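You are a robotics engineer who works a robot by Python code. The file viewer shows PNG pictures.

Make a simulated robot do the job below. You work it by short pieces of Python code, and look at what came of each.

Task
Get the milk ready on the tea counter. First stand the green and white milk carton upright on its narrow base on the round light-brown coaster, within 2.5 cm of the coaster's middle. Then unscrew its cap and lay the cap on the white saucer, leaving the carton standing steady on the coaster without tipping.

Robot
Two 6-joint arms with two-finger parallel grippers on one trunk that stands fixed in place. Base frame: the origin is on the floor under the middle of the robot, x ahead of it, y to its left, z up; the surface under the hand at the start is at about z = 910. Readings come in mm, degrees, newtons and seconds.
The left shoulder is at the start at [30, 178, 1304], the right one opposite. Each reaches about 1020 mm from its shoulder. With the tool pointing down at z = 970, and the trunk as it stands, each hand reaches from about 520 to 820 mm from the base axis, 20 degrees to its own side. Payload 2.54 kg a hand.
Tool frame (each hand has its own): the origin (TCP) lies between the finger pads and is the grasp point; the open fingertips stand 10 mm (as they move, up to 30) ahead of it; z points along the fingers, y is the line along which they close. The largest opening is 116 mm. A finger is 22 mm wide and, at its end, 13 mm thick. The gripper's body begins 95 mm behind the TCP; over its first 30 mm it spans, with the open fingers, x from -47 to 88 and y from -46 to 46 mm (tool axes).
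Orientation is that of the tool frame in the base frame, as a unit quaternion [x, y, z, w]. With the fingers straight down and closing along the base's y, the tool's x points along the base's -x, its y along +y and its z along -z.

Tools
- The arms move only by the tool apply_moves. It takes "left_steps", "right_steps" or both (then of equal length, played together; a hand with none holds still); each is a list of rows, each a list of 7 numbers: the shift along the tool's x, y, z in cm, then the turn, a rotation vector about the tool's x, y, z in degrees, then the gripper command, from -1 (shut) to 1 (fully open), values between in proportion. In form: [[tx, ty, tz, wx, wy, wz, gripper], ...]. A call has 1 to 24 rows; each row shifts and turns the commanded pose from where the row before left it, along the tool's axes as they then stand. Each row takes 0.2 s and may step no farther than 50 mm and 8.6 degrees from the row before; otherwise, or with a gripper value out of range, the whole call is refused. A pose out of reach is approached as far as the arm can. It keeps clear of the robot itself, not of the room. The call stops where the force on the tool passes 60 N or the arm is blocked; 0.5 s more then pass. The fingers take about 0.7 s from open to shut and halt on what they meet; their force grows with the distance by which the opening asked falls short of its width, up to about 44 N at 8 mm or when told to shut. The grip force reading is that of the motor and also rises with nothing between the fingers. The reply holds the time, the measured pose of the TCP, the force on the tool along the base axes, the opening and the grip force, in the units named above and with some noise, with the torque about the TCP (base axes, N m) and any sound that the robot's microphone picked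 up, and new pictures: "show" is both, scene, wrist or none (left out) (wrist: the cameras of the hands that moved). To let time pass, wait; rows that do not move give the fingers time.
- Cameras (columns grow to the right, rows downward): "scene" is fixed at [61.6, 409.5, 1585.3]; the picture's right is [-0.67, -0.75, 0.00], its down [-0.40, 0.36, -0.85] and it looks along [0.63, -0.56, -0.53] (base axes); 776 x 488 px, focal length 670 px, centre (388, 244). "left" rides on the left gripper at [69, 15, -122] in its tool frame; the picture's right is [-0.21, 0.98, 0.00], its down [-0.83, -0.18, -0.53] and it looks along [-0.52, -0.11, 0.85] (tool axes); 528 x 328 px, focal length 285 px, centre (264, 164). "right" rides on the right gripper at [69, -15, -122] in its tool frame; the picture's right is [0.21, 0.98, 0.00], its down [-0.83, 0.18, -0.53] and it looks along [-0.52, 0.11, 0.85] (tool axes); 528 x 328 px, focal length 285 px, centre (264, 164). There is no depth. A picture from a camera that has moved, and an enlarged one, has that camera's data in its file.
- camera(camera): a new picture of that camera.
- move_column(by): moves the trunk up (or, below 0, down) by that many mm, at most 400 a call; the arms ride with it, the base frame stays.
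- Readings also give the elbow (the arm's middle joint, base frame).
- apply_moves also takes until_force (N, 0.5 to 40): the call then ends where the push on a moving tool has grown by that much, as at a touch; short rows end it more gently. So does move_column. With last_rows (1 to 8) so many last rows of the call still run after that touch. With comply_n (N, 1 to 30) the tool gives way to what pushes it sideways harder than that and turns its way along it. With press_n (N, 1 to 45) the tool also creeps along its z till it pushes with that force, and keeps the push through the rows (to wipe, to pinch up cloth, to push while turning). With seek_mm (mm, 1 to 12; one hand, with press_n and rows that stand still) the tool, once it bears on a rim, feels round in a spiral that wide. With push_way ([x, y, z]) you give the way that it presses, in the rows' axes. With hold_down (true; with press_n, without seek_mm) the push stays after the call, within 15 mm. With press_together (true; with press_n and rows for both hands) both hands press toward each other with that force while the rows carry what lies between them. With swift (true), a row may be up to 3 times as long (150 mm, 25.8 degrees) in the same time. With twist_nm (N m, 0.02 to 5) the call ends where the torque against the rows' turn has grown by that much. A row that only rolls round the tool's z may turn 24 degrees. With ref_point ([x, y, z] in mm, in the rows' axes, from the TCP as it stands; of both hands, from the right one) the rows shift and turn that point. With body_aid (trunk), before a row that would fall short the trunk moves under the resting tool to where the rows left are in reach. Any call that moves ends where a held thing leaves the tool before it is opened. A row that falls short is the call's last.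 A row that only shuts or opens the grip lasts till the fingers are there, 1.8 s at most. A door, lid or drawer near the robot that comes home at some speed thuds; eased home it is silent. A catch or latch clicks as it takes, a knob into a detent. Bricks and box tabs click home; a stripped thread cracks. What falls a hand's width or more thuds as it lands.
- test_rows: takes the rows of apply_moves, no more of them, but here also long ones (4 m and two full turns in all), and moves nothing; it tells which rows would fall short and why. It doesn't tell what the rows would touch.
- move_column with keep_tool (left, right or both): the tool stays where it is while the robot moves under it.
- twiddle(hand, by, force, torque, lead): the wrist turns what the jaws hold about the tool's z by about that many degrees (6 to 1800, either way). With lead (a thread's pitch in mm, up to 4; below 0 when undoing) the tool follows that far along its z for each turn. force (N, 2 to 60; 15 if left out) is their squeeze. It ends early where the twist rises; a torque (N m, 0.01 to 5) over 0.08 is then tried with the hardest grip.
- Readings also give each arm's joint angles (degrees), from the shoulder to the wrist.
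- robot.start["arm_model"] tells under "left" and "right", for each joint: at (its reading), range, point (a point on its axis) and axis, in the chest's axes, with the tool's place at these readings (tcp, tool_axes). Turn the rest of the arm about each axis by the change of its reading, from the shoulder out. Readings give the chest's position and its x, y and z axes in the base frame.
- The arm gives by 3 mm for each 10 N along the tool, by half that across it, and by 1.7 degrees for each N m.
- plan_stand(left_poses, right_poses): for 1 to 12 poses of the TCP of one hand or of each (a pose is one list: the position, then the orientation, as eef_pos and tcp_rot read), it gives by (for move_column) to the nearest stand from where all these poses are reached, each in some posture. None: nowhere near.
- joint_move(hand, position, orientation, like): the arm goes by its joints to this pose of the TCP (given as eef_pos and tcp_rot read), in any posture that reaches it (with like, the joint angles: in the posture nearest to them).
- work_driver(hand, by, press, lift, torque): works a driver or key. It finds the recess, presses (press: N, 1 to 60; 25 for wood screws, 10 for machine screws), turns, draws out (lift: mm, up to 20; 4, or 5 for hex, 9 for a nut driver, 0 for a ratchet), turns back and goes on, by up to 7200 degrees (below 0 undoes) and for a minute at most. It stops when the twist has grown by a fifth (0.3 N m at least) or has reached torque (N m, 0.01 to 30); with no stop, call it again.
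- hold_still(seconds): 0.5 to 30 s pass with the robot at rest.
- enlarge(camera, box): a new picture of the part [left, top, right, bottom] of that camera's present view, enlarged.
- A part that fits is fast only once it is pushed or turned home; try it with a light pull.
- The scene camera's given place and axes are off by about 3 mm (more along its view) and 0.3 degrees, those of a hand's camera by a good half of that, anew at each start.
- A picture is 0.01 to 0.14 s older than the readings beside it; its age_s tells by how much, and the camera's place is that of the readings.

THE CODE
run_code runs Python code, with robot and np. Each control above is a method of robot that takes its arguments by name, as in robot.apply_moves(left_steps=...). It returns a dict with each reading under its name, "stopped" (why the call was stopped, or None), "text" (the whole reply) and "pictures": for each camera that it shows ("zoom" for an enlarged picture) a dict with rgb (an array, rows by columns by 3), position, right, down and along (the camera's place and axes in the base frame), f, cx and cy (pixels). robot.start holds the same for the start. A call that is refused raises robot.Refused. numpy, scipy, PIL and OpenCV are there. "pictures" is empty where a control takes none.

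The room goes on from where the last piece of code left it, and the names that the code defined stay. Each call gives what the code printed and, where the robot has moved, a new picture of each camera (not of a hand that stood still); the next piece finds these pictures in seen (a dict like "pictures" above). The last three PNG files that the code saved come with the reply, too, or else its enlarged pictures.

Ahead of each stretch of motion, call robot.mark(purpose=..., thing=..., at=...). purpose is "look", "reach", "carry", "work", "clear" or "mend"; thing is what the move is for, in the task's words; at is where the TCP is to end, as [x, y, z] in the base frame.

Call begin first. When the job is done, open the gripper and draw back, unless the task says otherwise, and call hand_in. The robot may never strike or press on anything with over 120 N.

Request:
begin()

```text
The code runs in /workdir/runs/start0.
time: 0.0
left_eef_pos: [561.3, 229.2, 1277.6]
left_tcp_rot: [0.0, 1.0, -0.001, -0.001]
left_force: [-0.2, 0.1, 0.0]
left_moment: [-0.01, -0.02, 0.0]
left_opening: 116.1
left_gripper_force: 0.0
left_joint angles: [5.5, 20.4, 0.0, 109.7, 0.0, 89.9, -5.5]
left_elbow: [152.4, 192.0, 1632.2]
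right_eef_pos: [470.1, -155.1, 1325.5]
right_tcp_rot: [0.0, 1.0, 0.0, 0.0]
right_force: [-0.1, -0.3, 0.0]
right_moment: [0.0, -0.03, 0.0]
right_opening: 116.0
right_gripper_force: 0.1
right_joint angles: [-3.0, 3.5, 0.0, 104.8, 0.0, 89.9, 2.9]
right_elbow: [52.6, -179.0, 1656.6]
trunk travel left (down, up): [-352.0, 188.0]
chest position: [2.9, 0.8, 1303.3]
chest axes: [[1.0, 0.0004, -0.0026], [-0.0004, 1.0, -0.0002], [0.0026, 0.0002, 1.0]]
at 0 s; pictures: scene, right, left
```

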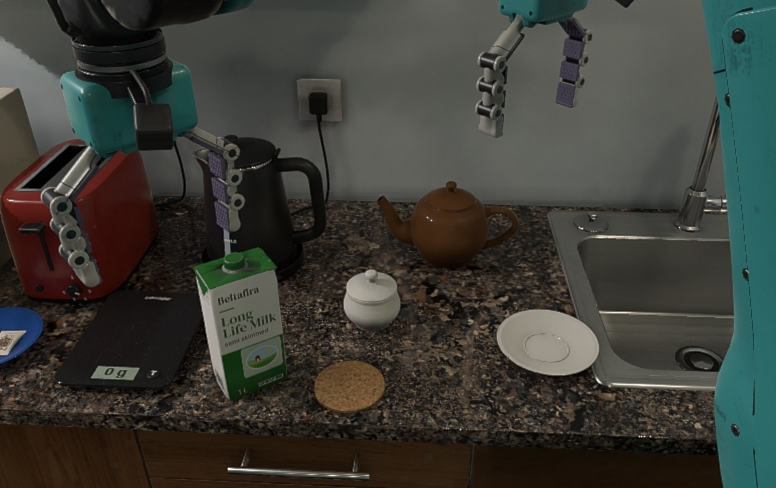

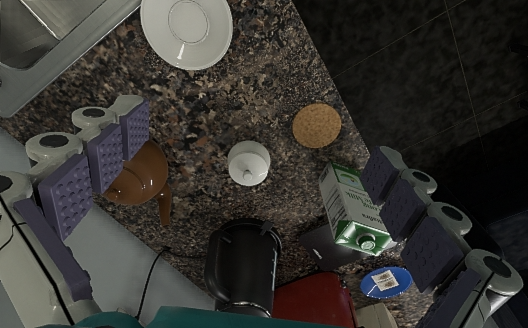

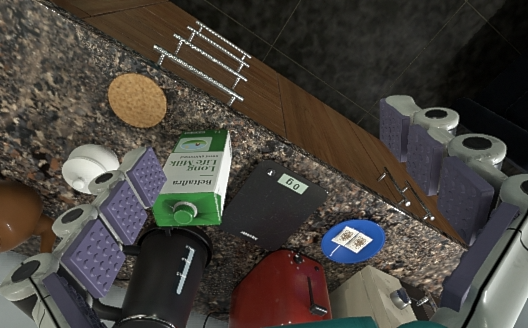

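```python
import json
print(robot.start.keys())
for k,v in robot.start['pictures'].items():
    print(k,{a:(b if a!='rgb' else b.shape) for a,b in v.items()})
print(robot.start['arm_model'])
S0=robot.start['pictures']
z1=robot.enlarge(camera='scene',box=[170,230,330,410])
z2=robot.enlarge(camera='left',box=[135,115,255,235])
z3=robot.enlarge(camera='right',box=[300,145,420,265])
print(z1['text'])
print({a:(b if a!='rgb' else b.shape) for a,b in z1['pictures']['zoom'].items()})
```

```text
dict_keys(['stopped', 'text', 'time', 'left_eef_pos', 'left_tcp_rot', 'left_force', 'left_moment', 'left_opening', 'left_gripper_force', 'left_joint angles', 'left_elbow', 'right_eef_pos', 'right_tcp_rot', 'right_force', 'right_moment', 'right_opening', 'right_gripper_force', 'right_joint angles', 'right_elbow', 'trunk travel left (down, up)', 'chest position', 'chest axes', 'pictures', 'arm_model'])
scene {'position': array([  61.6,  409.5, 1585.3]), 'right': array([-0.6665, -0.7455,  0.    ]), 'down': array([-0.3982,  0.3561, -0.8454]), 'along': array([ 0.6302, -0.5635, -0.5342]), 'f': 670.4, 'cx': 388.0, 'cy': 244.0, 'age_s': 0.065, 'rgb': (488, 776, 3)}
right {'position': array([ 401.7, -170.7, 1447.3]), 'right': array([-2.152e-01,  9.766e-01,  5.000e-04]), 'down': array([0.8268, 0.1819, 0.5322]), 'along': array([ 0.5197,  0.115 , -0.8466]), 'f': 284.9, 'cx': 264.0, 'cy': 164.0, 'age_s': 0.048, 'rgb': (328, 528, 3)}
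left {'position': array([ 492.8,  246.1, 1399.4]), 'right': array([ 2.137e-01,  9.769e-01, -5.000e-04]), 'down': array([ 0.8267, -0.1805,  0.5329]), 'along': array([ 0.5205, -0.1144, -0.8462]), 'f': 284.9, 'cx': 264.0, 'cy': 164.0, 'age_s': 0.029, 'rgb': (328, 528, 3)}
{'left': {'at': [5.48, 20.41, 0.0, 109.72, 0.01, 89.9, -5.46], 'range': [[-129.0, 129.0], [-52.0, 84.0], [0.0, 0.0], [28.0, 167.0], [-164.0, 164.0], [-115.0, 115.0], [-172.0, 172.0]], 'point': [[27.0, 177.9, -162.3], [26.6, 177.9, 1.4], [63.2, 181.4, 100.9], [148.5, 189.6, 333.1], [454.6, 218.9, 223.8], [554.1, 228.5, 224.1], [554.4, 228.5, 159.1]], 'axis': [[-0.0026, -0.0002, 1.0], [0.0, 0.0, 0.0], [0.0, 0.0, 0.0], [0.0, 0.0, 0.0], [-0.9954, -0.0955, -0.0026], [-0.0955, 0.9954, -0.0002], [-0.0043, -0.0002, 1.0]], 'slides': [False, False, False, False, False, False, False], 'tcp': [555.2, 228.5, -20.9], 'tool_axes': [[-1.0, -0.0004, -0.0043], [-0.0004, 1.0, 0.0002], [0.0043, 0.0002, -1.0]]}, 'right': {'at': [-2.97, 3.54, 0.0, 104.82, 0.0, 89.9, 2.95], 'range': [[-129.0, 129.0], [-52.0, 84.0], [0.0, 0.0], [28.0, 167.0], [-164.0, 164.0], [-115.0, 115.0], [-172.0, 172.0]], 'point': [[27.0, -178.4, -162.4], [26.6, -178.4, 1.4], [32.9, -178.1, 107.2], [47.5, -177.3, 354.3], [362.8, -160.9, 271.7], [462.7, -155.7, 271.9], [463.0, -155.7, 206.9]], 'axis': [[0.0026, 0.0002, -1.0], [0.0, 0.0, 0.0], [0.0, 0.0, 0.0], [0.0, 0.0, 0.0], [0.9987, 0.0519, 0.0026], [-0.0519, 0.9987, 0.0], [0.0044, 0.0003, -1.0]], 'slides': [False, False, False, False, False, False, False], 'tcp': [463.8, -155.7, 26.9], 'tool_axes': [[-1.0, -0.0005, -0.0044], [-0.0005, 1.0, 0.0002], [0.0044, 0.0003, -1.0]]}}
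2.71 times; it has an f, cx and cy of its own
{'position': array([  61.6,  409.5, 1585.3]), 'right': array([-0.6665, -0.7455,  0.    ]), 'down': array([-0.3982,  0.3561, -0.8454]), 'along': array([ 0.6302, -0.5635, -0.5342]), 'f': 1817.5, 'cx': 762.1, 'cy': 38.0, 'age_s': 0.065, 'rgb': (488, 776, 3)}
at 0 s; pictures: 002_zoom.png, 003_zoom.png, 004_zoom.png
```

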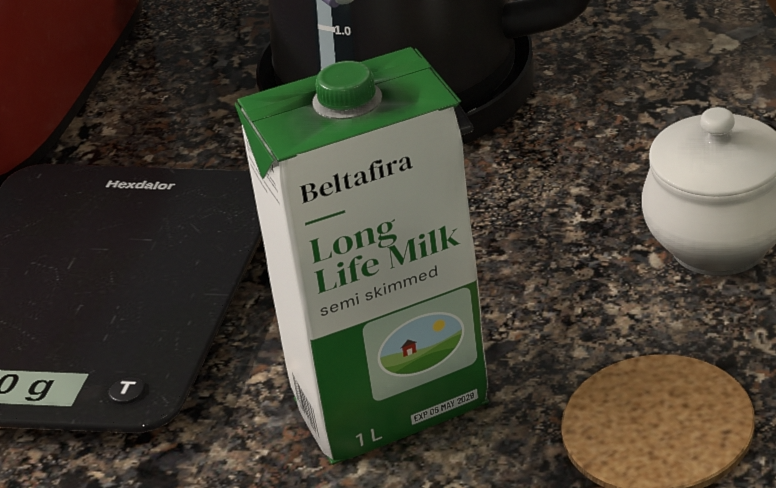

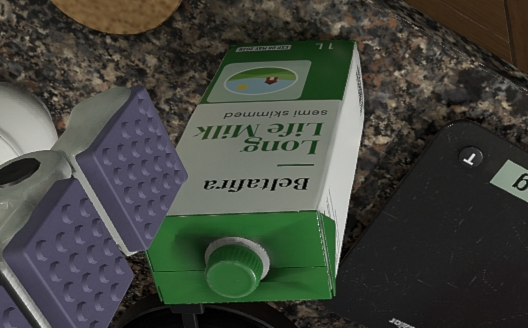

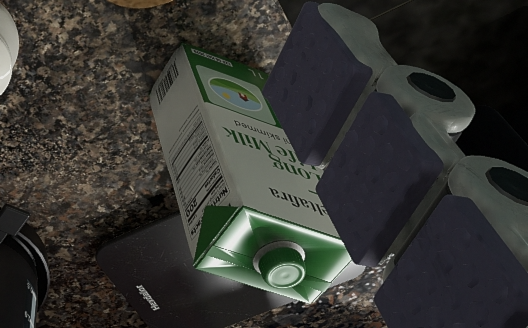

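```python
from scipy.spatial.transform import Rotation as R
from PIL import Image, ImageDraw
import cv2
np.set_printoptions(precision=2,suppress=True)
def ray(c,u,v):
    d=np.array(c['along'])+np.array(c['right'])*(u-c['cx'])/c['f']+np.array(c['down'])*(v-c['cy'])/c['f']
    return np.array(c['position'],float),d/np.linalg.norm(d)
def onz(c,u,v,z):
    p,d=ray(c,u,v); return p+d*(z-p[2])/d[2]
def proj(c,P):
    q=np.array(P,float)-c['position']; w=q@c['along']
    return np.array([c['cx']+c['f']*(q@c['right'])/w,c['cy']+c['f']*(q@c['down'])/w])
def tri(*obs):
    A=np.zeros((3,3));b=np.zeros(3)
    rs=[ray(*o) for o in obs]
    for p,d in rs:
        M=np.eye(3)-np.outer(d,d);A+=M;b+=M@p
    X=np.linalg.solve(A,b)
    return X,[round(float(np.linalg.norm(np.cross(X-p,d))),1) for p,d in rs]
Z1,Z2,Z3=[z['pictures']['zoom'] for z in (z1,z2,z3)]
print('cap top',tri((Z1,345,74),(Z2,231,277),(Z3,286,273)))
print('top front left(+y)',tri((Z1,277,161),(Z2,320,211)))
print('top front right',tri((Z1,459,104),(Z3,243,207)))
print('top back left',tri((Z1,236,101),(Z2,331,299),(Z3,313,303)))
print('top back right',tri((Z1,415,47),(Z2,160,303),(Z3,194,266)))
print('bottom front left',tri((Z1,333,463),(Z2,356,41)))
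print('bottom front right',tri((Z1,487,403),(Z2,229,44),(Z3,183,41)))
a=robot.enlarge(camera='scene',box=[185,235,295,305])['pictures']['zoom']
b=robot.enlarge(camera='scene',box=[290,345,410,425])['pictures']['zoom']
c=robot.enlarge(camera='scene',box=[480,295,620,385])['pictures']['zoom']
```

```text
cap top (array([ 726.92,   80.99, 1112.62]), [2.0, 1.9, 0.1])
top front left(+y) (array([ 709.53,  129.41, 1094.96]), [2.1, 2.1])
top front right (array([ 690.31,   41.87, 1098.76]), [1.7, 1.7])
top back left (array([ 763.17,  120.3 , 1098.5 ]), [1.8, 1.4, 0.5])
top back right (array([ 746.81,   31.03, 1098.53]), [1.8, 1.3, 0.6])
bottom front left (array([707.  , 128.43, 905.51]), [1.5, 1.5])
bottom front right (array([690.2 ,  43.74, 907.16]), [1.0, 0.5, 1.1])
at 0 s; pictures: 005_zoom.png, 006_zoom.png, 007_zoom.png
```

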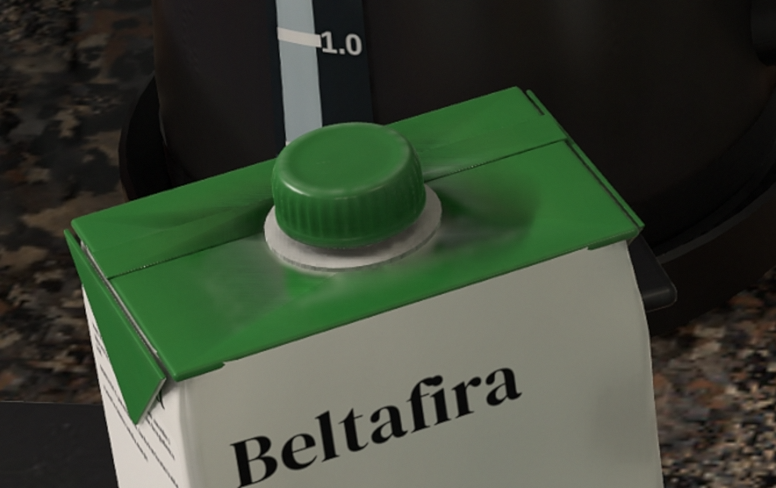

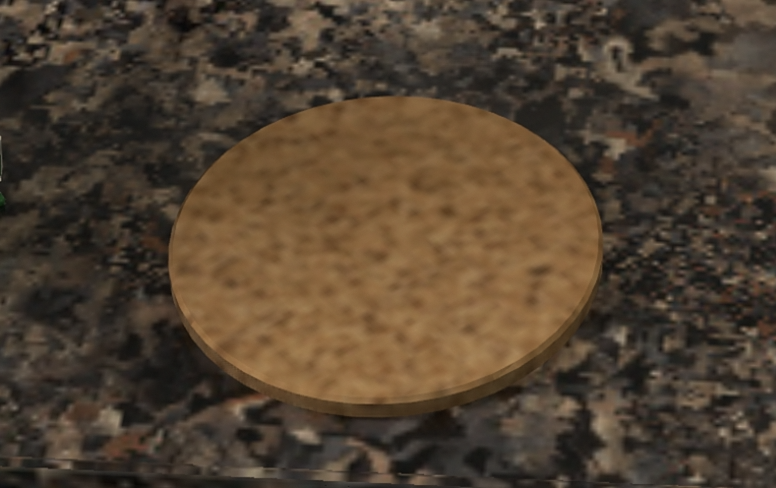

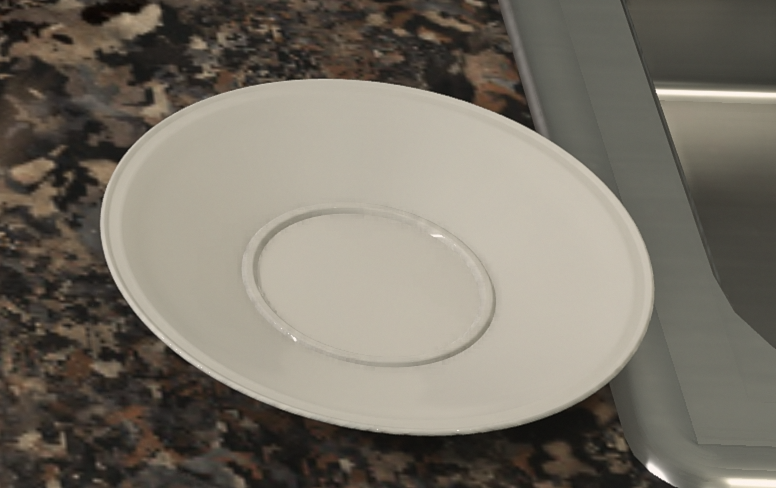

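```python
Ca,Cb,Cc=a,b,c
sc,Lc,Rc=S0['scene'],S0['left'],S0['right']
print('coaster',tri((Cb,386,250),(Lc,137,100),(Rc,316.5,126)))
print('saucer in',tri((Cc,372,286),(Rc,188,21)))
print('sugar knob',tri((sc,371,274),(Rc,249,175)))
print('teapot knob',tri((sc,451,185),(Rc,111,188)))
for z in (906,910,914):
    P=np.array([onz(Cb,u,v,z) for u,v in [(170,258),(602,238),(398,96),(380,404),(230,152),(548,148),(240,366),(530,357)]])
    A=np.c_[2*P[:,:2],np.ones(len(P))];s=np.linalg.lstsq(A,(P[:,:2]**2).sum(1),rcond=None)[0]
    print(z,s[:2],np.sqrt(s[2]+s[0]**2+s[1]**2))
for z in (920,925,930):
    P=np.array([onz(Cc,u,v,z) for u,v in [(101,222),(654,290),(320,79),(440,435),(180,108),(600,390),(560,146),(200,372)]])
    A=np.c_[2*P[:,:2],np.ones(len(P))];s=np.linalg.lstsq(A,(P[:,:2]**2).sum(1),rcond=None)[0]
    print(z,s[:2],np.sqrt(s[2]+s[0]**2+s[1]**2))
# top view
def topview(c,z,x0=200,x1=1150,y0=-700,y1=550):
    xs=np.arange(x1,x0,-1.);ys=np.arange(y1,y0,-1.)
    X,Y=np.meshgrid(xs,ys,indexing='ij')
    Q=np.stack([X,Y,np.full_like(X,z)],-1)-c['position']
    w=Q@c['along']
    u=c['cx']+c['f']*(Q@c['right'])/w; v=c['cy']+c['f']*(Q@c['down'])/w
    im=cv2.remap(c['rgb'],u.astype('f4'),v.astype('f4'),cv2.INTER_LINEAR)
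    for x in range(x0,x1,100):
        cv2.line(im,(0,x1-x),(im.shape[1],x1-x),(255,255,0),1);cv2.putText(im,str(x),(2,x1-x-2),0,.5,(255,255,255))
    for y in range(y0,y1,100):
        cv2.line(im,(y1-y,0),(y1-y,im.shape[0]),(255,255,0),1);cv2.putText(im,str(y),(y1-y+2,12),0,.5,(255,255,255))
    return im
Image.fromarray(topview(sc,908)).save('t1.png')
Image.fromarray(topview(Rc,908)).save('t2.png')
Image.fromarray(topview(Lc,908)).save('t3.png')
```

```text
coaster (array([615.78, -12.46, 909.82]), [0.9, 1.5, 2.4])
saucer in (array([ 478.95, -285.32,  910.54]), [1.0, 1.0])
sugar knob (array([ 706.99, -132.46,  998.92]), [0.2, 0.2])
teapot knob (array([ 759.7 , -366.88, 1047.05]), [5.0, 5.0])
906 [619.42 -16.1 ] 49.96168694127949
910 [616.13 -13.6 ] 49.66749181723656
914 [612.85 -11.09] 49.37329669319001
920 [ 482.22 -290.24] 75.8959161746844
925 [ 479.06 -284.98] 75.32552750660552
930 [ 475.9  -279.73] 74.7551388385259
at 0 s; pictures: t1.png, t2.png, t3.png
```

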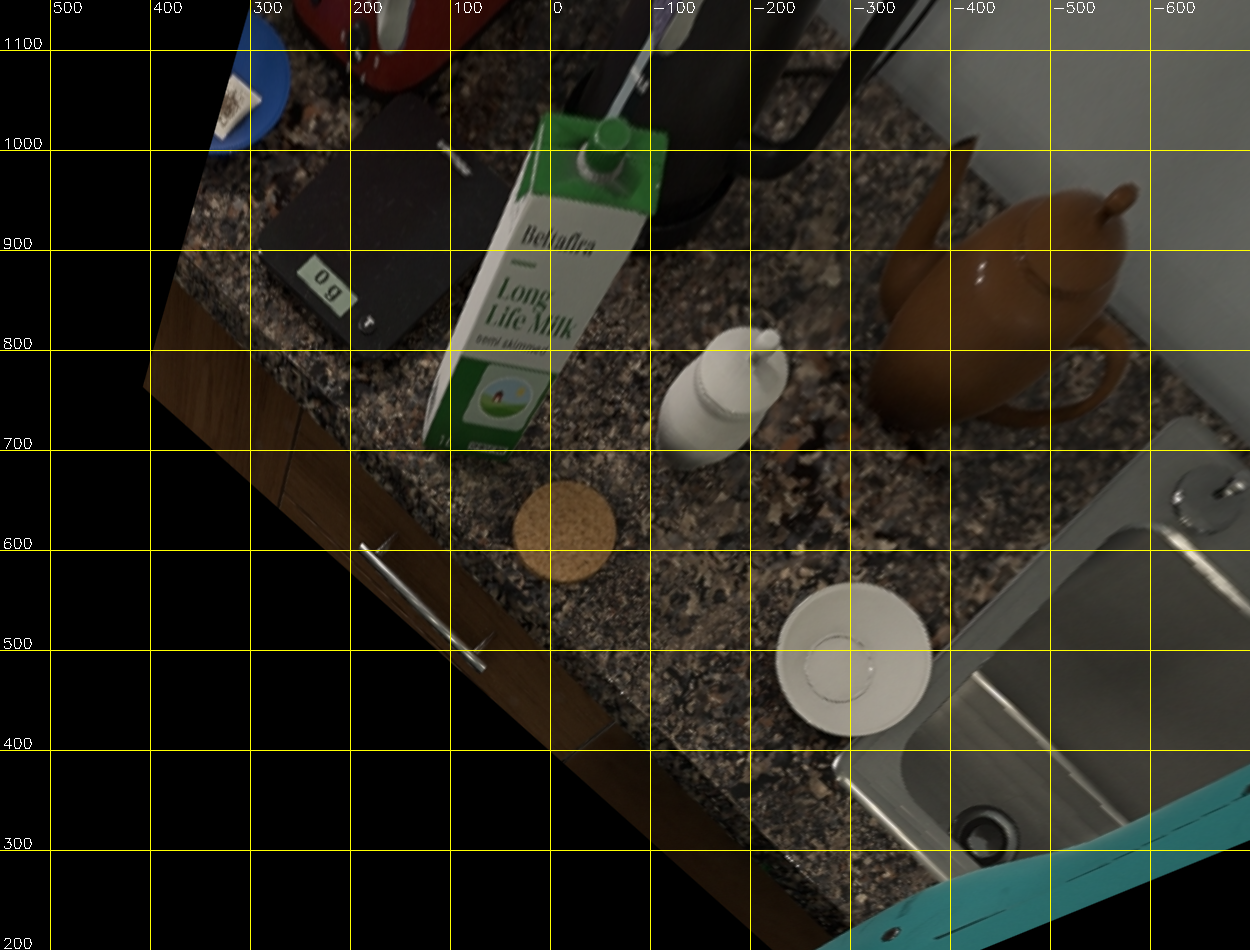

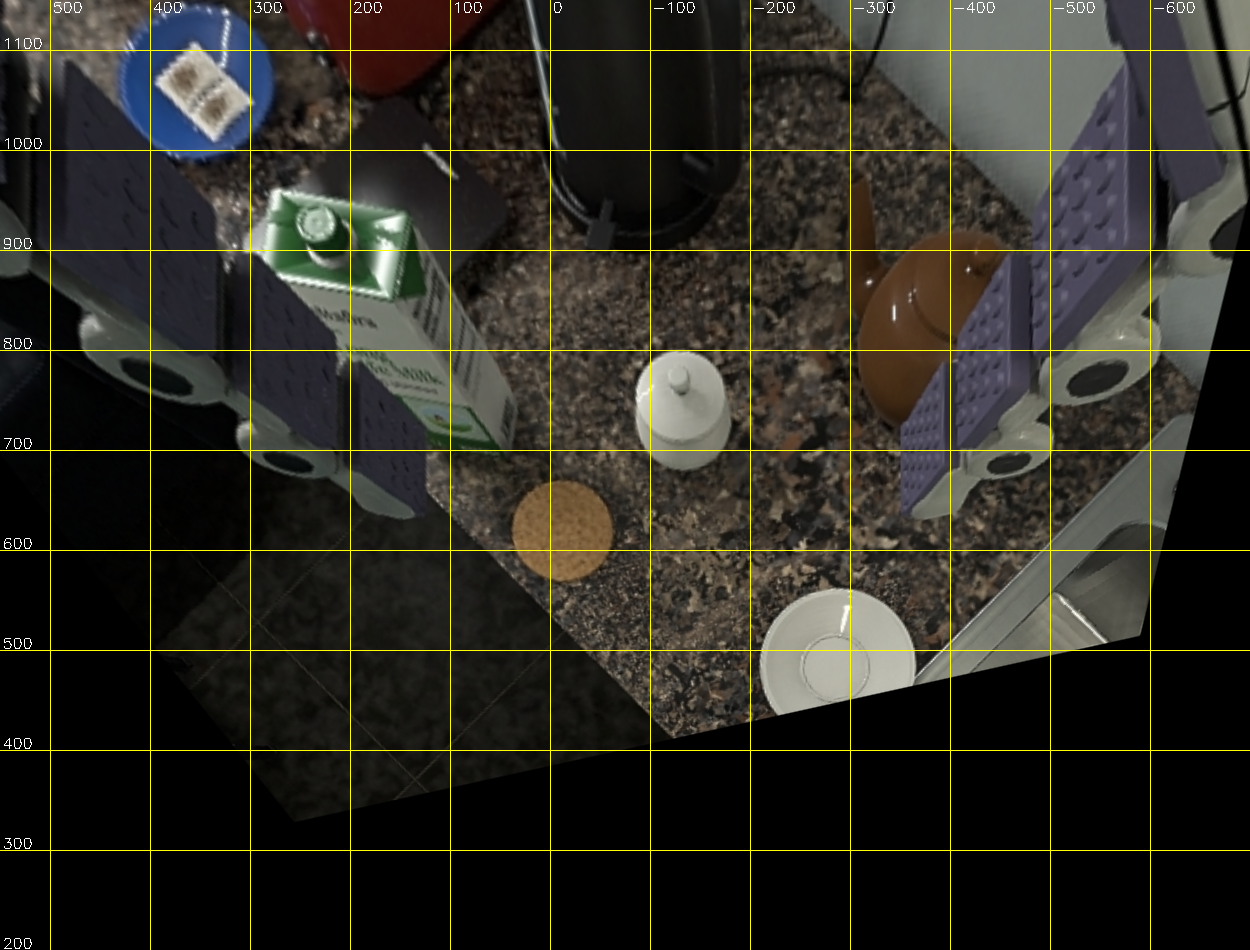

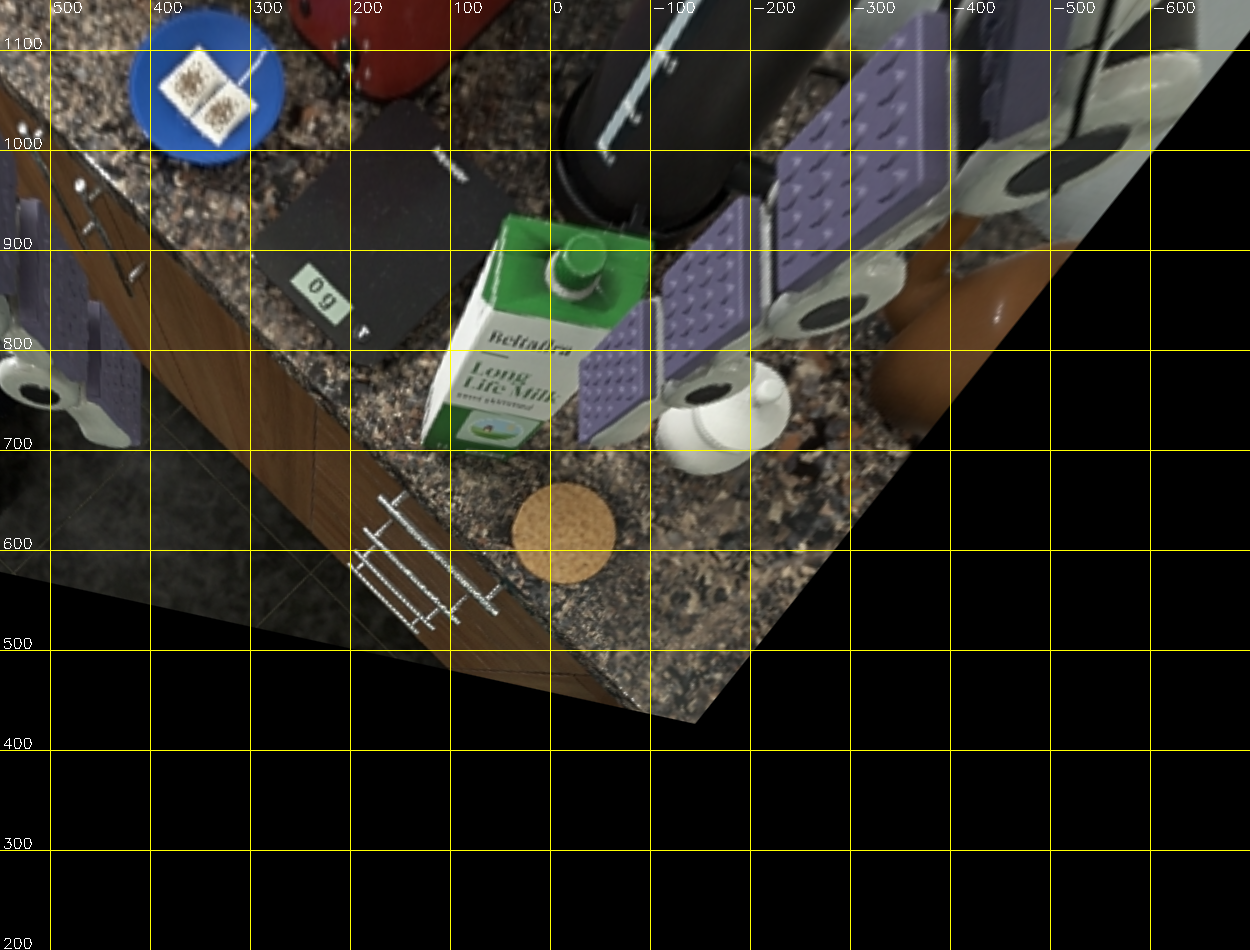

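```python
from scipy.spatial.transform import Slerp
def side(az,tilt):
    a,t=np.radians(az),np.radians(tilt)
    z=np.array([np.cos(a)*np.cos(t),np.sin(a)*np.cos(t),-np.sin(t)])
    y=np.array([-np.sin(a),np.cos(a),0]); x=np.cross(y,z)
    return R.from_matrix(np.c_[x,y,z])
def g(mm): return float(np.clip(mm/58-1,-1,1))
def torows(p0,R0,poses):
    rows=[];p=np.array(p0,float);Q=R0
    for (p1,R1,gr) in poses:
        t=Q.inv().apply(np.array(p1)-p)/10; w=(Q.inv()*R1).as_rotvec(degrees=True)
        rows.append([*map(float,t),*map(float,w),float(gr)]);p=np.array(p1,float);Q=R1
    return rows
def pose(r,h): return np.array(r[h+'_eef_pos'],float),R.from_quat(r[h+'_tcp_rot'])
last=robot.start
pL,RL=pose(last,'left');pR,RR=pose(last,'right')
C0=np.array([727.5,80.7,1030.])
for az,tilt in [(-101,25),(-101,30),(-101,35),(-101,40),(-11,0),(-11,10),(-11,20)]:
    Q=side(az,tilt);h=np.array([np.cos(np.radians(az)),np.sin(np.radians(az)),0])
    pre=C0-Q.apply([0,0,85])
    rows=torows(pL,RL,[(pre,Q,1),(C0,Q,1)])
    print(az,tilt,robot.test_rows(left_steps=rows)['text'])
    print('   ',robot.plan_stand(left_poses=[[*pre,*Q.as_quat()],[*C0,*Q.as_quat()]])['text'])
```

```text
-101 25 left hand would fall short: row 1, 2 (row 1: joint 2 at its end (1 is at the shoulder); short by 23.0 mm and 9.0 degrees; the last pose is in reach with the trunk moved by -100.0 mm; with body_aid the robot looks for a place from which the rows are in reach)
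    by: None
-101 30 left hand would fall short: row 1, 2 (row 1: joint 2 at its end (1 is at the shoulder); short by 15.0 mm and 6.0 degrees; the last pose is in reach with the trunk moved by -50.0 mm; with body_aid the robot looks for a place from which the rows are in reach)
    by: None
-101 35 left hand would fall short: row 1, 2 (row 1: joint 2 at its end (1 is at the shoulder); short by 7.0 mm and 2.0 degrees; the last pose is in reach with the trunk moved by -50.0 mm; with body_aid the robot looks for a place from which the rows are in reach)
    by: None
-101 40 every row is in reach
    by: None
-11 0 left hand would fall short: row 1, 2 (row 1: joint 3 at its end (1 is at the shoulder); short by 116.0 mm and 36.0 degrees; the last pose is in reach with the trunk moved by -200.0 mm; with body_aid the robot looks for a place from which the rows are in reach)
    by: -300.0
-11 10 left hand would fall short: row 1, 2 (row 1: joint 3 at its end (1 is at the shoulder); short by 91.0 mm and 26.0 degrees; the last pose is in reach with the trunk moved by -150.0 mm; with body_aid the robot looks for a place from which the rows are in reach)
    by: -200.0
-11 20 left hand would fall short: row 1, 2 (row 1: joint 3 at its end (1 is at the shoulder); short by 62.0 mm and 16.0 degrees; the last pose is in reach with the trunk moved by -100.0 mm; with body_aid the robot looks for a place from which the rows are in reach)
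    by: -200.0
at 0 s; pictures: scene
```

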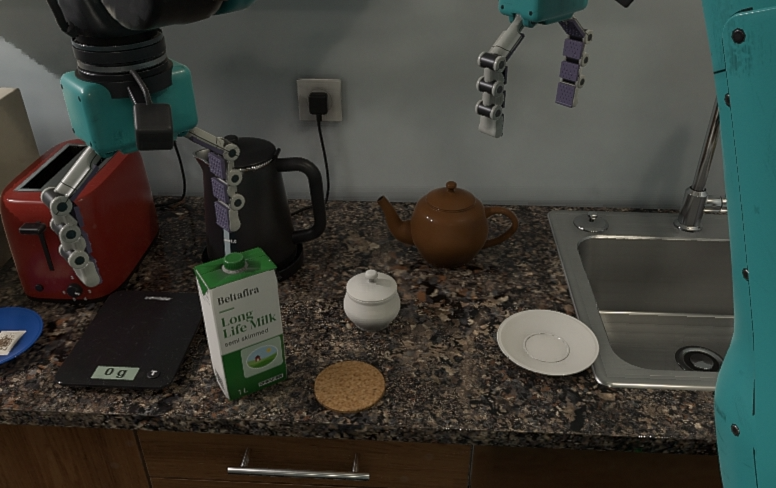

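```python
from scipy.optimize import least_squares
AM=robot.start['arm_model']
def fk(h,q,chest=None,pts=False):
    m=AM[h];ax=np.array(m['axis'],float);P=np.array(m['point'],float)
    ax[1]=ax[5];ax[3]=-ax[5]
    Rt=R.identity();t=np.zeros(3);out=[]
    for i in range(7):
        out.append(Rt.apply(P[i])+t)
        if i==2: continue
        Ri=R.from_rotvec(ax[i]/np.linalg.norm(ax[i])*np.radians(q[i]-m['at'][i]))
        t=t+Rt.apply(P[i]-Ri.apply(P[i]));Rt=Rt*Ri
    Ch=R.from_matrix(np.array(robot.start['chest axes']).T);cp=np.array(robot.start['chest position'])+[0,0,chest or 0]
    p=Ch.apply(Rt.apply(m['tcp'])+t)+cp;Q=Ch*Rt*R.from_matrix(np.array(m['tool_axes']).T)
    return (p,Q,Ch.apply(out)+cp) if pts else (p,Q)
def ik(h,p,Q,q0,chest=0):
    def f(x):
        q=np.insert(x,2,0);a,b=fk(h,q,chest);return np.r_[a-p,(b.inv()*Q).as_rotvec()*300]
    s=least_squares(f,np.delete(q0,2));return np.insert(s.x,2,0),np.abs(s.fun).max()
print(fk('left',AM['left']['at'])[0])
for ch in (-100,-150):
  for tilt in (25,30,35):
    Q=side(-101,tilt)
    for nm,p,QQ in [('pre',C0-Q.apply([0,0,85]),Q),('grasp',C0,Q),('place',[616,-13,1035],Q),('place80',[616,-13,1035],side(-80,tilt))]:
        q,e=ik('left',np.array(p),QQ,[5,60,0,130,60,90,0],ch)
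        q2,e2=ik('left',np.array(p),QQ,[5,60,0,130,-60,90,0],ch)
        print(ch,tilt,nm,q,round(e,1))
  for nm,p in [('cap',[616,-13,1112]),('saucer',[479,-285,925])]:
    print(ch,nm,ik('right',np.array(p),RR,AM['right']['at'],ch))
    print(robot.test_rows(right_steps=torows(pR,RR,[(np.array(p)-[0,0,ch],RR,1)]))['text'])
robot.enlarge(camera='scene',box=[440,0,640,150])
robot.enlarge(camera='scene',box=[10,0,290,300])
```

```text
[ 557.95  229.52 1280.91]
-100 25 pre [ 14.55  92.55   0.   194.44  68.04 117.8  -88.82] 3.4
-100 25 grasp [   9.18   80.47    0.    167.02   62.8   107.   -101.43] 0.0
-100 25 place [   2.37   56.97    0.    123.56   61.89   91.74 -116.14] 0.0
-100 25 place80 [   2.8    47.11    0.    104.92   71.49   71.49 -116.87] 0.0
-100 30 pre [ 13.61  87.72   0.   188.94  62.22 117.16 -91.62] 0.0
-100 30 grasp [   8.47   77.45    0.    164.1    57.86  105.39 -102.4 ] 0.0
-100 30 place [   1.5    54.7     0.    122.56   57.72   89.53 -114.69] 0.0
-100 30 place80 [   1.78   45.07    0.    104.78   66.44   69.25 -113.02] 0.0
-100 35 pre [ 12.56  80.41   0.   178.84  55.58 114.49 -96.11] 0.0
-100 35 grasp [   7.64   74.65    0.    161.48   53.02  103.71 -103.02] 0.0
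-100 35 place [   0.47   52.57    0.    121.68   53.47   87.42 -112.99] 0.0
-100 35 place80 [   0.6    43.25    0.    104.89   61.11   67.38 -108.81] 0.0
-100 cap (array([-15.65,  35.85,   0.  , 130.03,   0.  ,  82.9 ,  15.68]), np.float64(2.504663143554353e-13))
every row is in reach
-100 saucer (array([ 13.47,  33.53,   0.  ,  95.17,   0.  ,  50.37, -13.44]), np.float64(4.405364961712621e-10))
every row is in reach
-150 25 pre [ 14.55  88.88   0.   194.44  69.94 119.17 -84.89] 3.0
-150 25 grasp [  9.18  75.65   0.   165.16  63.64 108.33 -98.66] 0.0
-150 25 place [   2.37   51.96    0.    122.73   62.07   93.7  -112.45] 0.0
-150 25 place80 [   2.8    41.46    0.    104.13   70.02   73.09 -112.05] 0.0
-150 30 pre [ 13.61  87.01   0.   194.44  65.25 119.9  -85.29] 0.1
-150 30 grasp [  8.47  73.07   0.   163.08  58.7  107.17 -99.41] 0.0
-150 30 place [   1.5    49.89    0.    122.11   57.77   91.86 -110.99] 0.0
-150 30 place80 [   1.78   39.62    0.    104.36   64.8    71.32 -108.16] 0.0
-150 35 pre [ 12.56  78.4    0.   181.98  57.67 117.32 -91.33] 0.0
-150 35 grasp [  7.64  70.63   0.   161.16  53.81 105.92 -99.94] 0.0
-150 35 place [   0.47   47.95    0.    121.6    53.39   90.13 -109.34] 0.0
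-150 35 place80 [   0.6    38.02    0.    104.81   59.36   69.94 -104.01] 0.0
-150 cap (array([-15.65,  33.55,   0.  , 133.62,   0.  ,  88.79,  15.68]), np.float64(1.1368683772161603e-13))
every row is in reach
-150 saucer (array([ 13.47,  27.21,   0.  ,  94.98,   0.  ,  56.49, -13.44]), np.float64(3.069544618483633e-12))
every row is in reach
at 0 s; pictures: scene, 027_zoom.png, 028_zoom.png
```

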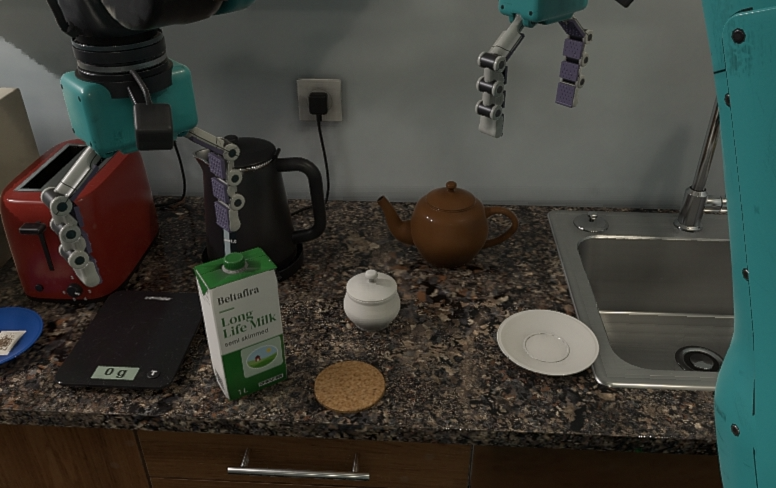

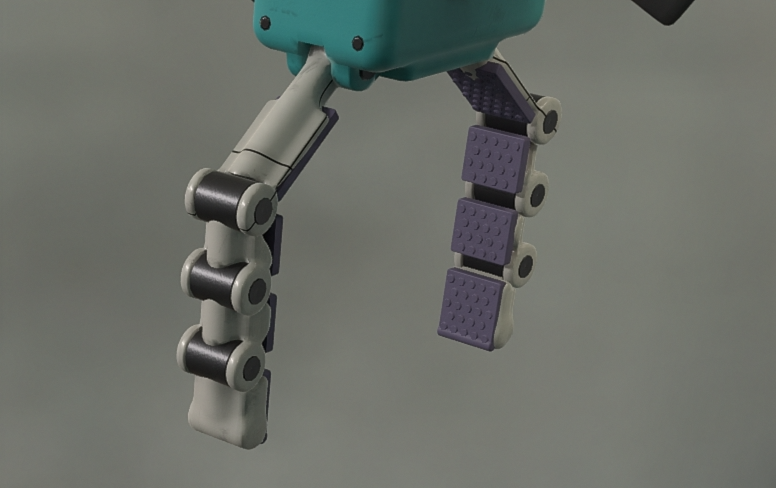

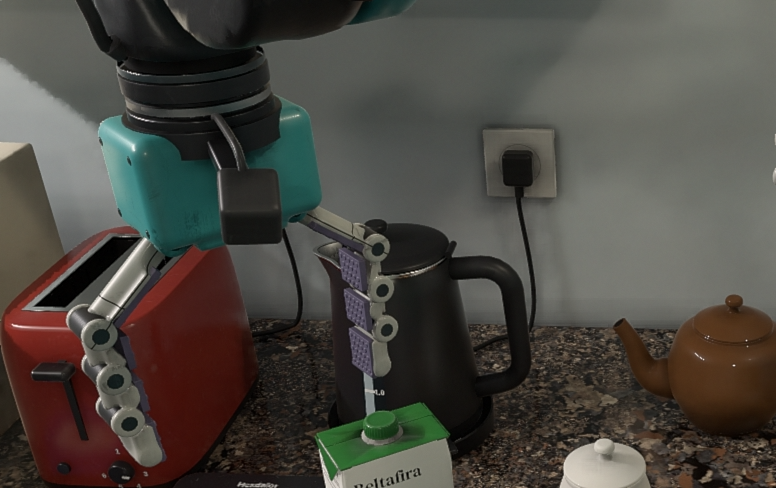

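```python
def ease(n,a=0.25):
    t=(np.arange(n*20)+.5)/(n*20);v=np.minimum(1,np.minimum(t,1-t)/a);s=np.cumsum(v)/v.sum()
    return s[19::20]
def bez(P,s):
    P=[np.array(p,float) for p in P]
    while len(P)>1:P=[(1-s)*a+s*b for a,b in zip(P[:-1],P[1:])]
    return P[0]
def path(P,Q0,Q1,n,g0,g1,a=0.25):
    sl=Slerp([0,1],R.concatenate([Q0,Q1]))
    return [(bez(P,s),sl(min(s,1)),g0+(g1-g0)*min(s,1)) for s in ease(n,a)]
def boxd(P,c,yaw,half):
    q=R.from_euler('z',-yaw,degrees=True).apply(P-np.array(c));return np.linalg.norm(np.maximum(np.abs(q)-half,0),axis=-1)
hp=np.array([[x,s*y,z] for x in(-11,11) for s in(-1,1) for y in (58,75) for z in np.linspace(-60,10,8)]+[[x,y,z] for x in np.linspace(-47,88,10) for y in np.linspace(-46,46,7) for z in(-95,-125)])
G=np.array([727.5,80.7,1020.]);QG=side(-101,32)
PRE=G-QG.apply([0,0,80]);QP=side(-93,33)
p0=pL-[0,0,120]
pp=path([p0,[700,215,1115],PRE],RL,QP,17,1,1)
q=np.array(AM['left']['at'])
for p,Q,_ in pp+path([PRE,G],QP,QG,6,1,1):
    q,e=ik('left',p,Q,q,-120)
    print(p,q,round(e,1),round(boxd(Q.apply(hp)+p,[727.5,80.7,1002],-11,np.array([29,47,96])).min(),1))
print(robot.test_rows(left_steps=torows(p0,RL,pp+path([PRE,G],QP,QG,6,1,1)))['text'])
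print(np.array(torows(p0,RL,pp)))
```

```text
[ 563.85  228.93 1156.81] [  5.61  21.41   0.   110.45   0.57  89.5   -6.42] 0.0 144.5
[ 571.4   228.08 1154.44] [  6.08  22.     0.   110.87   1.99  88.32  -9.27] 0.0 139.8
[ 583.66  226.47 1150.46] [  6.88  23.06   0.   111.61   4.49  86.5  -14.1 ] 0.0 132.4
[ 600.11  223.84 1144.8 ] [  8.    24.73   0.   112.75   8.24  84.31 -21.04] 0.0 122.0
[ 618.86  220.08 1137.88] [  9.33  27.03   0.   114.35  13.07  82.32 -29.61] 0.0 109.2
[ 636.53  215.63 1130.78] [ 10.58  29.71   0.   116.29  18.15  81.12 -38.39] 0.0 97.4
[ 653.    210.52 1123.56] [ 11.72  32.76   0.   118.63  23.31  80.78 -47.14] 0.0 86.3
[ 668.26  204.75 1116.22] [ 12.69  36.18   0.   121.44  28.39  81.33 -55.71] 0.0 76.0
[ 682.31  198.33 1108.75] [ 13.48  39.98   0.   124.79  33.25  82.73 -63.92] 0.0 66.4
[ 695.15  191.25 1101.16] [ 14.05  44.15   0.   128.74  37.81  84.91 -71.64] 0.0 57.5
[ 706.79  183.51 1093.45] [ 14.39  48.68   0.   133.36  42.02  87.8  -78.75] 0.0 49.5
[ 717.21  175.11 1085.61] [ 14.5   53.59   0.   138.77  45.89  91.29 -85.16] 0.0 42.9
[ 726.36  166.12 1077.71] [ 14.37  58.91   0.   145.05  49.46  95.29 -90.74] 0.0 36.9
[ 733.05  158.17 1071.06] [ 14.1   63.73   0.   151.16  52.31  98.97 -94.69] 0.0 32.2
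[ 737.33  152.22 1066.26] [ 13.81  67.5    0.   156.21  54.35 101.8  -97.05] 0.0 29.0
[ 739.69  148.54 1063.36] [ 13.59  69.94   0.   159.6   55.6  103.59 -98.24] 0.0 27.1
[ 740.45  147.3  1062.39] [ 13.52  70.8    0.   160.81  56.03 104.21 -98.59] 0.0 26.4
[ 739.49  142.36 1059.25] [ 13.13  71.05   0.   160.8   56.02 104.24 -98.91] 0.0 26.7
[ 736.85  128.8  1050.62] [ 12.06  71.83   0.   160.9   56.01 104.36 -99.75] 0.0 27.3
[ 733.97  114.   1041.2 ] [  10.87   72.78    0.    161.2    56.    104.53 -100.59] 0.0 27.9
[ 731.1    99.2  1031.78] [   9.67   73.86    0.    161.73   56.02  104.74 -101.34] 0.0 28.0
[ 728.46   85.63 1023.14] [   8.56   74.96    0.    162.42   56.04  104.98 -101.94] 0.0 20.4
[ 727.5   80.7 1020. ] [   8.15   75.38    0.    162.73   56.06  105.08 -102.14] 0.0 15.0
every row is in reach
[[-0.26 -0.03  0.08  0.42 -0.4   0.78  1.  ]
 [-0.76 -0.07  0.24  1.27 -1.21  2.34  1.  ]
 [-1.22 -0.08  0.43  2.11 -2.01  3.9   1.  ]
 [-1.62 -0.02  0.68  2.95 -2.81  5.46  1.  ]
 [-1.81  0.12  0.91  3.56 -3.39  6.59  1.  ]
 [-1.65  0.29  1.02  3.59 -3.41  6.63  1.  ]
 [-1.45  0.43  1.1   3.59 -3.41  6.63  1.  ]
 [-1.25  0.54  1.16  3.59 -3.41  6.63  1.  ]
 [-1.05  0.63  1.2   3.59 -3.41  6.63  1.  ]
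 [-0.85  0.69  1.24  3.59 -3.41  6.63  1.  ]
 [-0.65  0.72  1.26  3.59 -3.41  6.63  1.  ]
 [-0.47  0.73  1.28  3.59 -3.41  6.63  1.  ]
 [-0.3   0.72  1.29  3.56 -3.39  6.59  1.  ]
 [-0.12  0.59  1.08  2.95 -2.81  5.46  1.  ]
 [-0.01  0.41  0.77  2.11 -2.01  3.9   1.  ]
 [ 0.02  0.24  0.46  1.27 -1.21  2.34  1.  ]
 [ 0.01  0.08  0.15  0.42 -0.4   0.78  1.  ]]
at 0 s; pictures: scene
```

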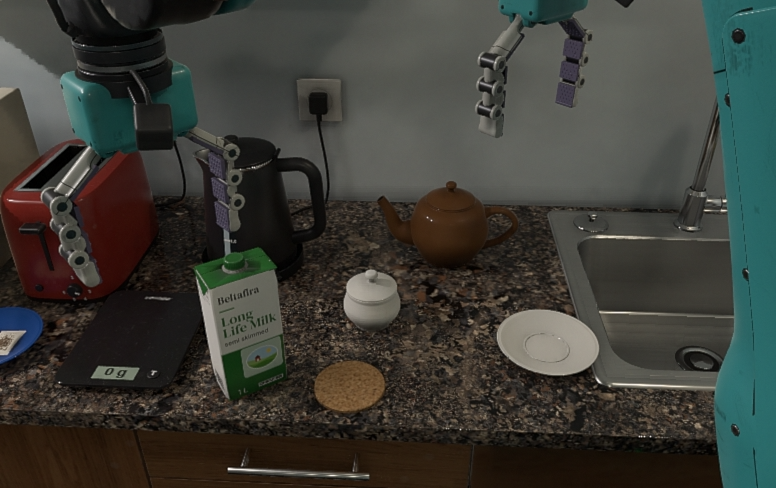

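```python
robot.mark(purpose='reach',thing='milk carton',at=G.tolist())
last=robot.move_column(by=-120)
print(last['text'])
p0,Q0=pose(last,'left')
pp=path([p0,[700,215,1115],PRE],Q0,QP,17,1,1)
if last['stopped'] is None:
    last=robot.apply_moves(left_steps=torows(p0,Q0,pp))
    print(last['text'])
    p,Q=pose(last,'left');print(p-PRE,(QP.inv()*Q).as_rotvec(degrees=True))
```

```text
time: 2.0
left_eef_pos: [560.8, 229.7, 1158.2]
left_tcp_rot: [0.0, 1.0, -0.001, -0.001]
left_force: [0.0, -0.5, 0.2]
left_moment: [0.0, -0.01, 0.0]
left_opening: 116.1
left_gripper_force: 0.1
left_joint angles: [5.5, 20.4, 0.0, 109.5, 0.0, 90.0, -5.5]
left_elbow: [152.9, 190.3, 1512.7]
right_eef_pos: [469.8, -153.5, 1207.7]
right_tcp_rot: [0.0, 1.0, 0.0, -0.001]
right_force: [0.2, 0.7, 0.1]
right_moment: [-0.01, 0.01, -0.02]
right_opening: 116.0
right_gripper_force: 0.1
right_joint angles: [-3.0, 3.5, 0.0, 104.6, 0.0, 90.0, 3.0]
right_elbow: [54.9, -178.8, 1540.7]
trunk travel left (down, up): [-232.0, 308.0]
chest position: [3.9, 0.6, 1183.0]
chest axes: [[1.0, 0.0, -0.0025], [0.0, 1.0, -0.0002], [0.0025, 0.0002, 1.0]]
time: 6.7
left_eef_pos: [741.2, 147.7, 1064.0]
left_tcp_rot: [0.638, 0.605, -0.344, 0.328]
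left_force: [0.3, 1.3, -0.3]
left_moment: [0.0, -0.01, -0.03]
left_opening: 116.1
left_gripper_force: 0.1
left_joint angles: [13.6, 68.7, 0.0, 109.7, 55.6, 103.6, -99.5]
left_elbow: [349.0, 252.9, 1312.3]
right_eef_pos: [470.8, -155.4, 1207.2]
right_tcp_rot: [0.0, 1.0, 0.0, -0.001]
right_force: [-0.6, 0.4, -0.6]
right_moment: [0.0, 0.02, 0.0]
right_opening: 116.0
right_gripper_force: 0.1
right_joint angles: [-3.0, 3.4, 0.0, 104.7, 0.0, 89.9, 3.0]
right_elbow: [51.3, -177.6, 1537.6]
left joints allow a turn about the tool's z of: [70.0, -270.0]
trunk travel left (down, up): [-232.0, 308.0]
chest position: [5.0, 1.7, 1183.6]
chest axes: [[1.0, 0.0, -0.0034], [0.0, 1.0, -0.0005], [0.0034, 0.0005, 1.0]]
[0.75 0.4  1.61] [-0.1   0.21  0.09]
at 7 s; pictures: scene, right, left
```

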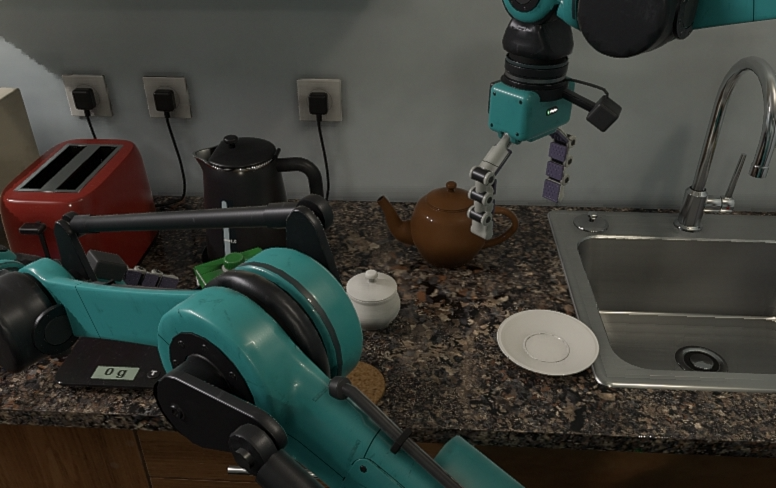

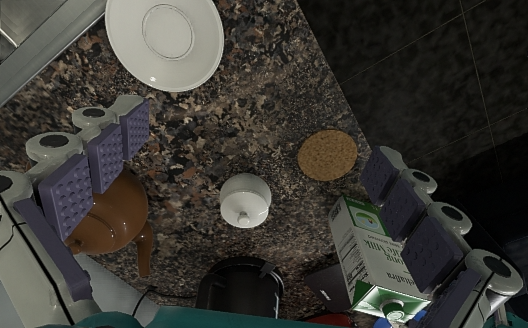

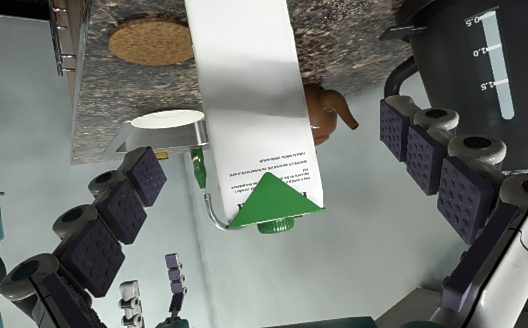

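```python
L1=seen['left'];R1=seen['right']
zl=robot.enlarge(camera='left',box=[205,150,345,245])['pictures']['zoom']
for nm,P in [('FL',[709.5,129.4,1097]),('BL',[763.2,120.3,1098.5]),('cap',[727,81,1113])]:
    print(nm,proj(L1,P),proj(zl,P))
print(tri((L1,226,228),(Z2,320,211),(Z1,277,161)))
print(tri((L1,325,209),(Z2,331,299),(Z1,236,101)))
print(tri((L1,276,230),(Z1,345,74),(Z2,231,277),(Z3,286,273)))
print('coaster',tri((Cb,386,250),(Lc,137,100),(Rc,316.5,126),(R1,327.5,155.5)))
print('saucer',onz(R1,168,32,910))
```

```text
FL [227.91 221.6 ] [101.38 247.19]
BL [321.3  206.95] [423.88 196.6 ]
cap [273.71 226.19] [259.51 263.05]
(array([ 707.04,  130.79, 1098.83]), [1.8, 2.1, 2.7])
(array([ 764.06,  120.08, 1098.63]), [1.7, 0.9, 2.3])
(array([ 726.86,   81.17, 1113.83]), [2.5, 2.2, 2.2, 0.9])
coaster (array([615.42, -11.94, 910.77]), [1.2, 1.4, 2.4, 0.9])
saucer [ 480.06 -282.84  910.  ]
at 7 s; pictures: 035_zoom.png
```

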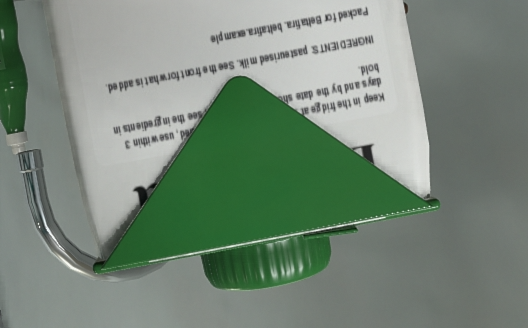

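```python
def brief(r,hs=('left','right')):
    print('t',r['time'],'stopped',r['stopped'])
    for h in hs:
        print(h,r[h+'_eef_pos'],r[h+'_tcp_rot'],'F',r[h+'_force'],'M',r[h+'_moment'],'open',r[h+'_opening'],'gf',r[h+'_gripper_force'],r[h+'_joint angles'])
    for l in r['text'].split('\n'):
        if not l.startswith(('time','left_','right_','chest axes','trunk')): print('  |',l)
p0,Q0=pose(last,'left')
G=np.array([727.3,81,1020.])
pp=path([p0,G],Q0,QG,7,1,g(88))+[(G,QG,g(54))]
last=robot.apply_moves(left_steps=torows(p0,Q0,pp))
brief(last)
```

```text
t 9.6 stopped None
left [727.1, 79.5, 1019.9] [0.673, 0.558, -0.375, 0.309] F [-1.9, 0.5, 3.1] M [0.02, 0.03, -0.03] open 59.1 gf 25.4 [8.2, 74.1, 0.0, 113.1, 56.6, 106.1, -100.4]
right [470.6, -155.6, 1207.2] [0.0, 1.0, 0.0, -0.001] F [0.3, -0.6, -0.9] M [0.01, 0.03, 0.01] open 116.0 gf 0.0 [-3.0, 3.5, 0.0, 104.7, 0.0, 89.9, 3.0]
  | left joints allow a turn about the tool's z of: [70.0, -270.0]
  | chest position: [4.6, 1.5, 1183.6]
at 10 s; pictures: scene, left
```

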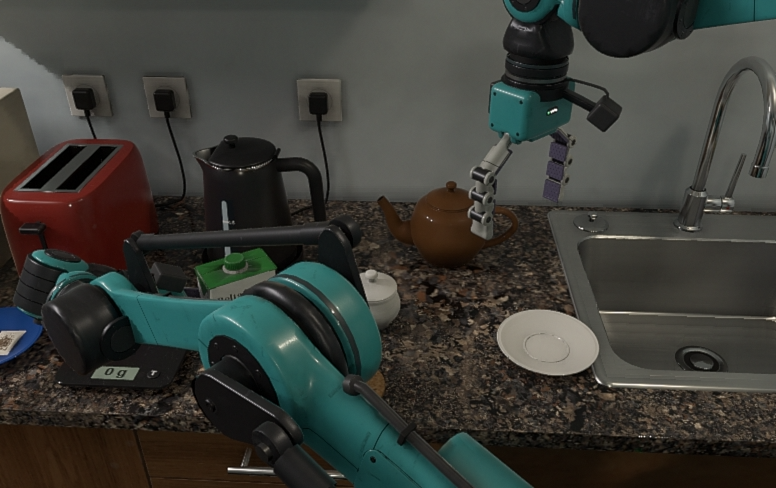

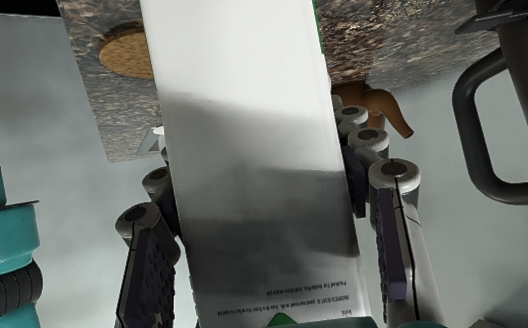

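```python
GRIP=g(54)
Rg=robot.camera(camera='right')['pictures']['right'];Lg=seen['left']
PG,QGm=pose(last,'left')
PL=np.array([615.4,-13.2,1024.5])
robot.mark(purpose='carry',thing='milk carton',at=PL.tolist())
p0,Q0=pose(last,'left')
pp=path([p0,p0+[0,0,45],p0+[-30,-25,45],PL+[0,0,45],PL+[0,0,13]],Q0,Q0,13,GRIP,GRIP,a=0.3)
last=robot.apply_moves(left_steps=torows(p0,Q0,pp))
brief(last)
R2=robot.camera(camera='right')['pictures']['right']
zr=robot.enlarge(camera='right',box=[255,110,415,250])['pictures']['zoom']
```

```text
t 12.5 stopped None
left [613.9, -12.8, 1042.2] [0.677, 0.554, -0.371, 0.312] F [0.6, 1.0, 5.3] M [0.14, -0.46, -0.01] open 59.1 gf 25.8 [1.3, 52.8, 0.0, 133.3, 57.4, 99.9, -97.2]
right [470.8, -156.1, 1205.6] [0.0, 1.0, 0.0, -0.001] F [0.1, -0.5, 0.1] M [0.02, 0.01, -0.02] open 116.0 gf 0.1 [-3.0, 3.6, 0.0, 104.8, 0.0, 89.9, 2.9]
  | left joints allow a turn about the tool's z of: [70.0, -260.0]
  | chest position: [3.9, -0.7, 1183.3]
at 13 s; pictures: scene, left, 041_zoom.png
```

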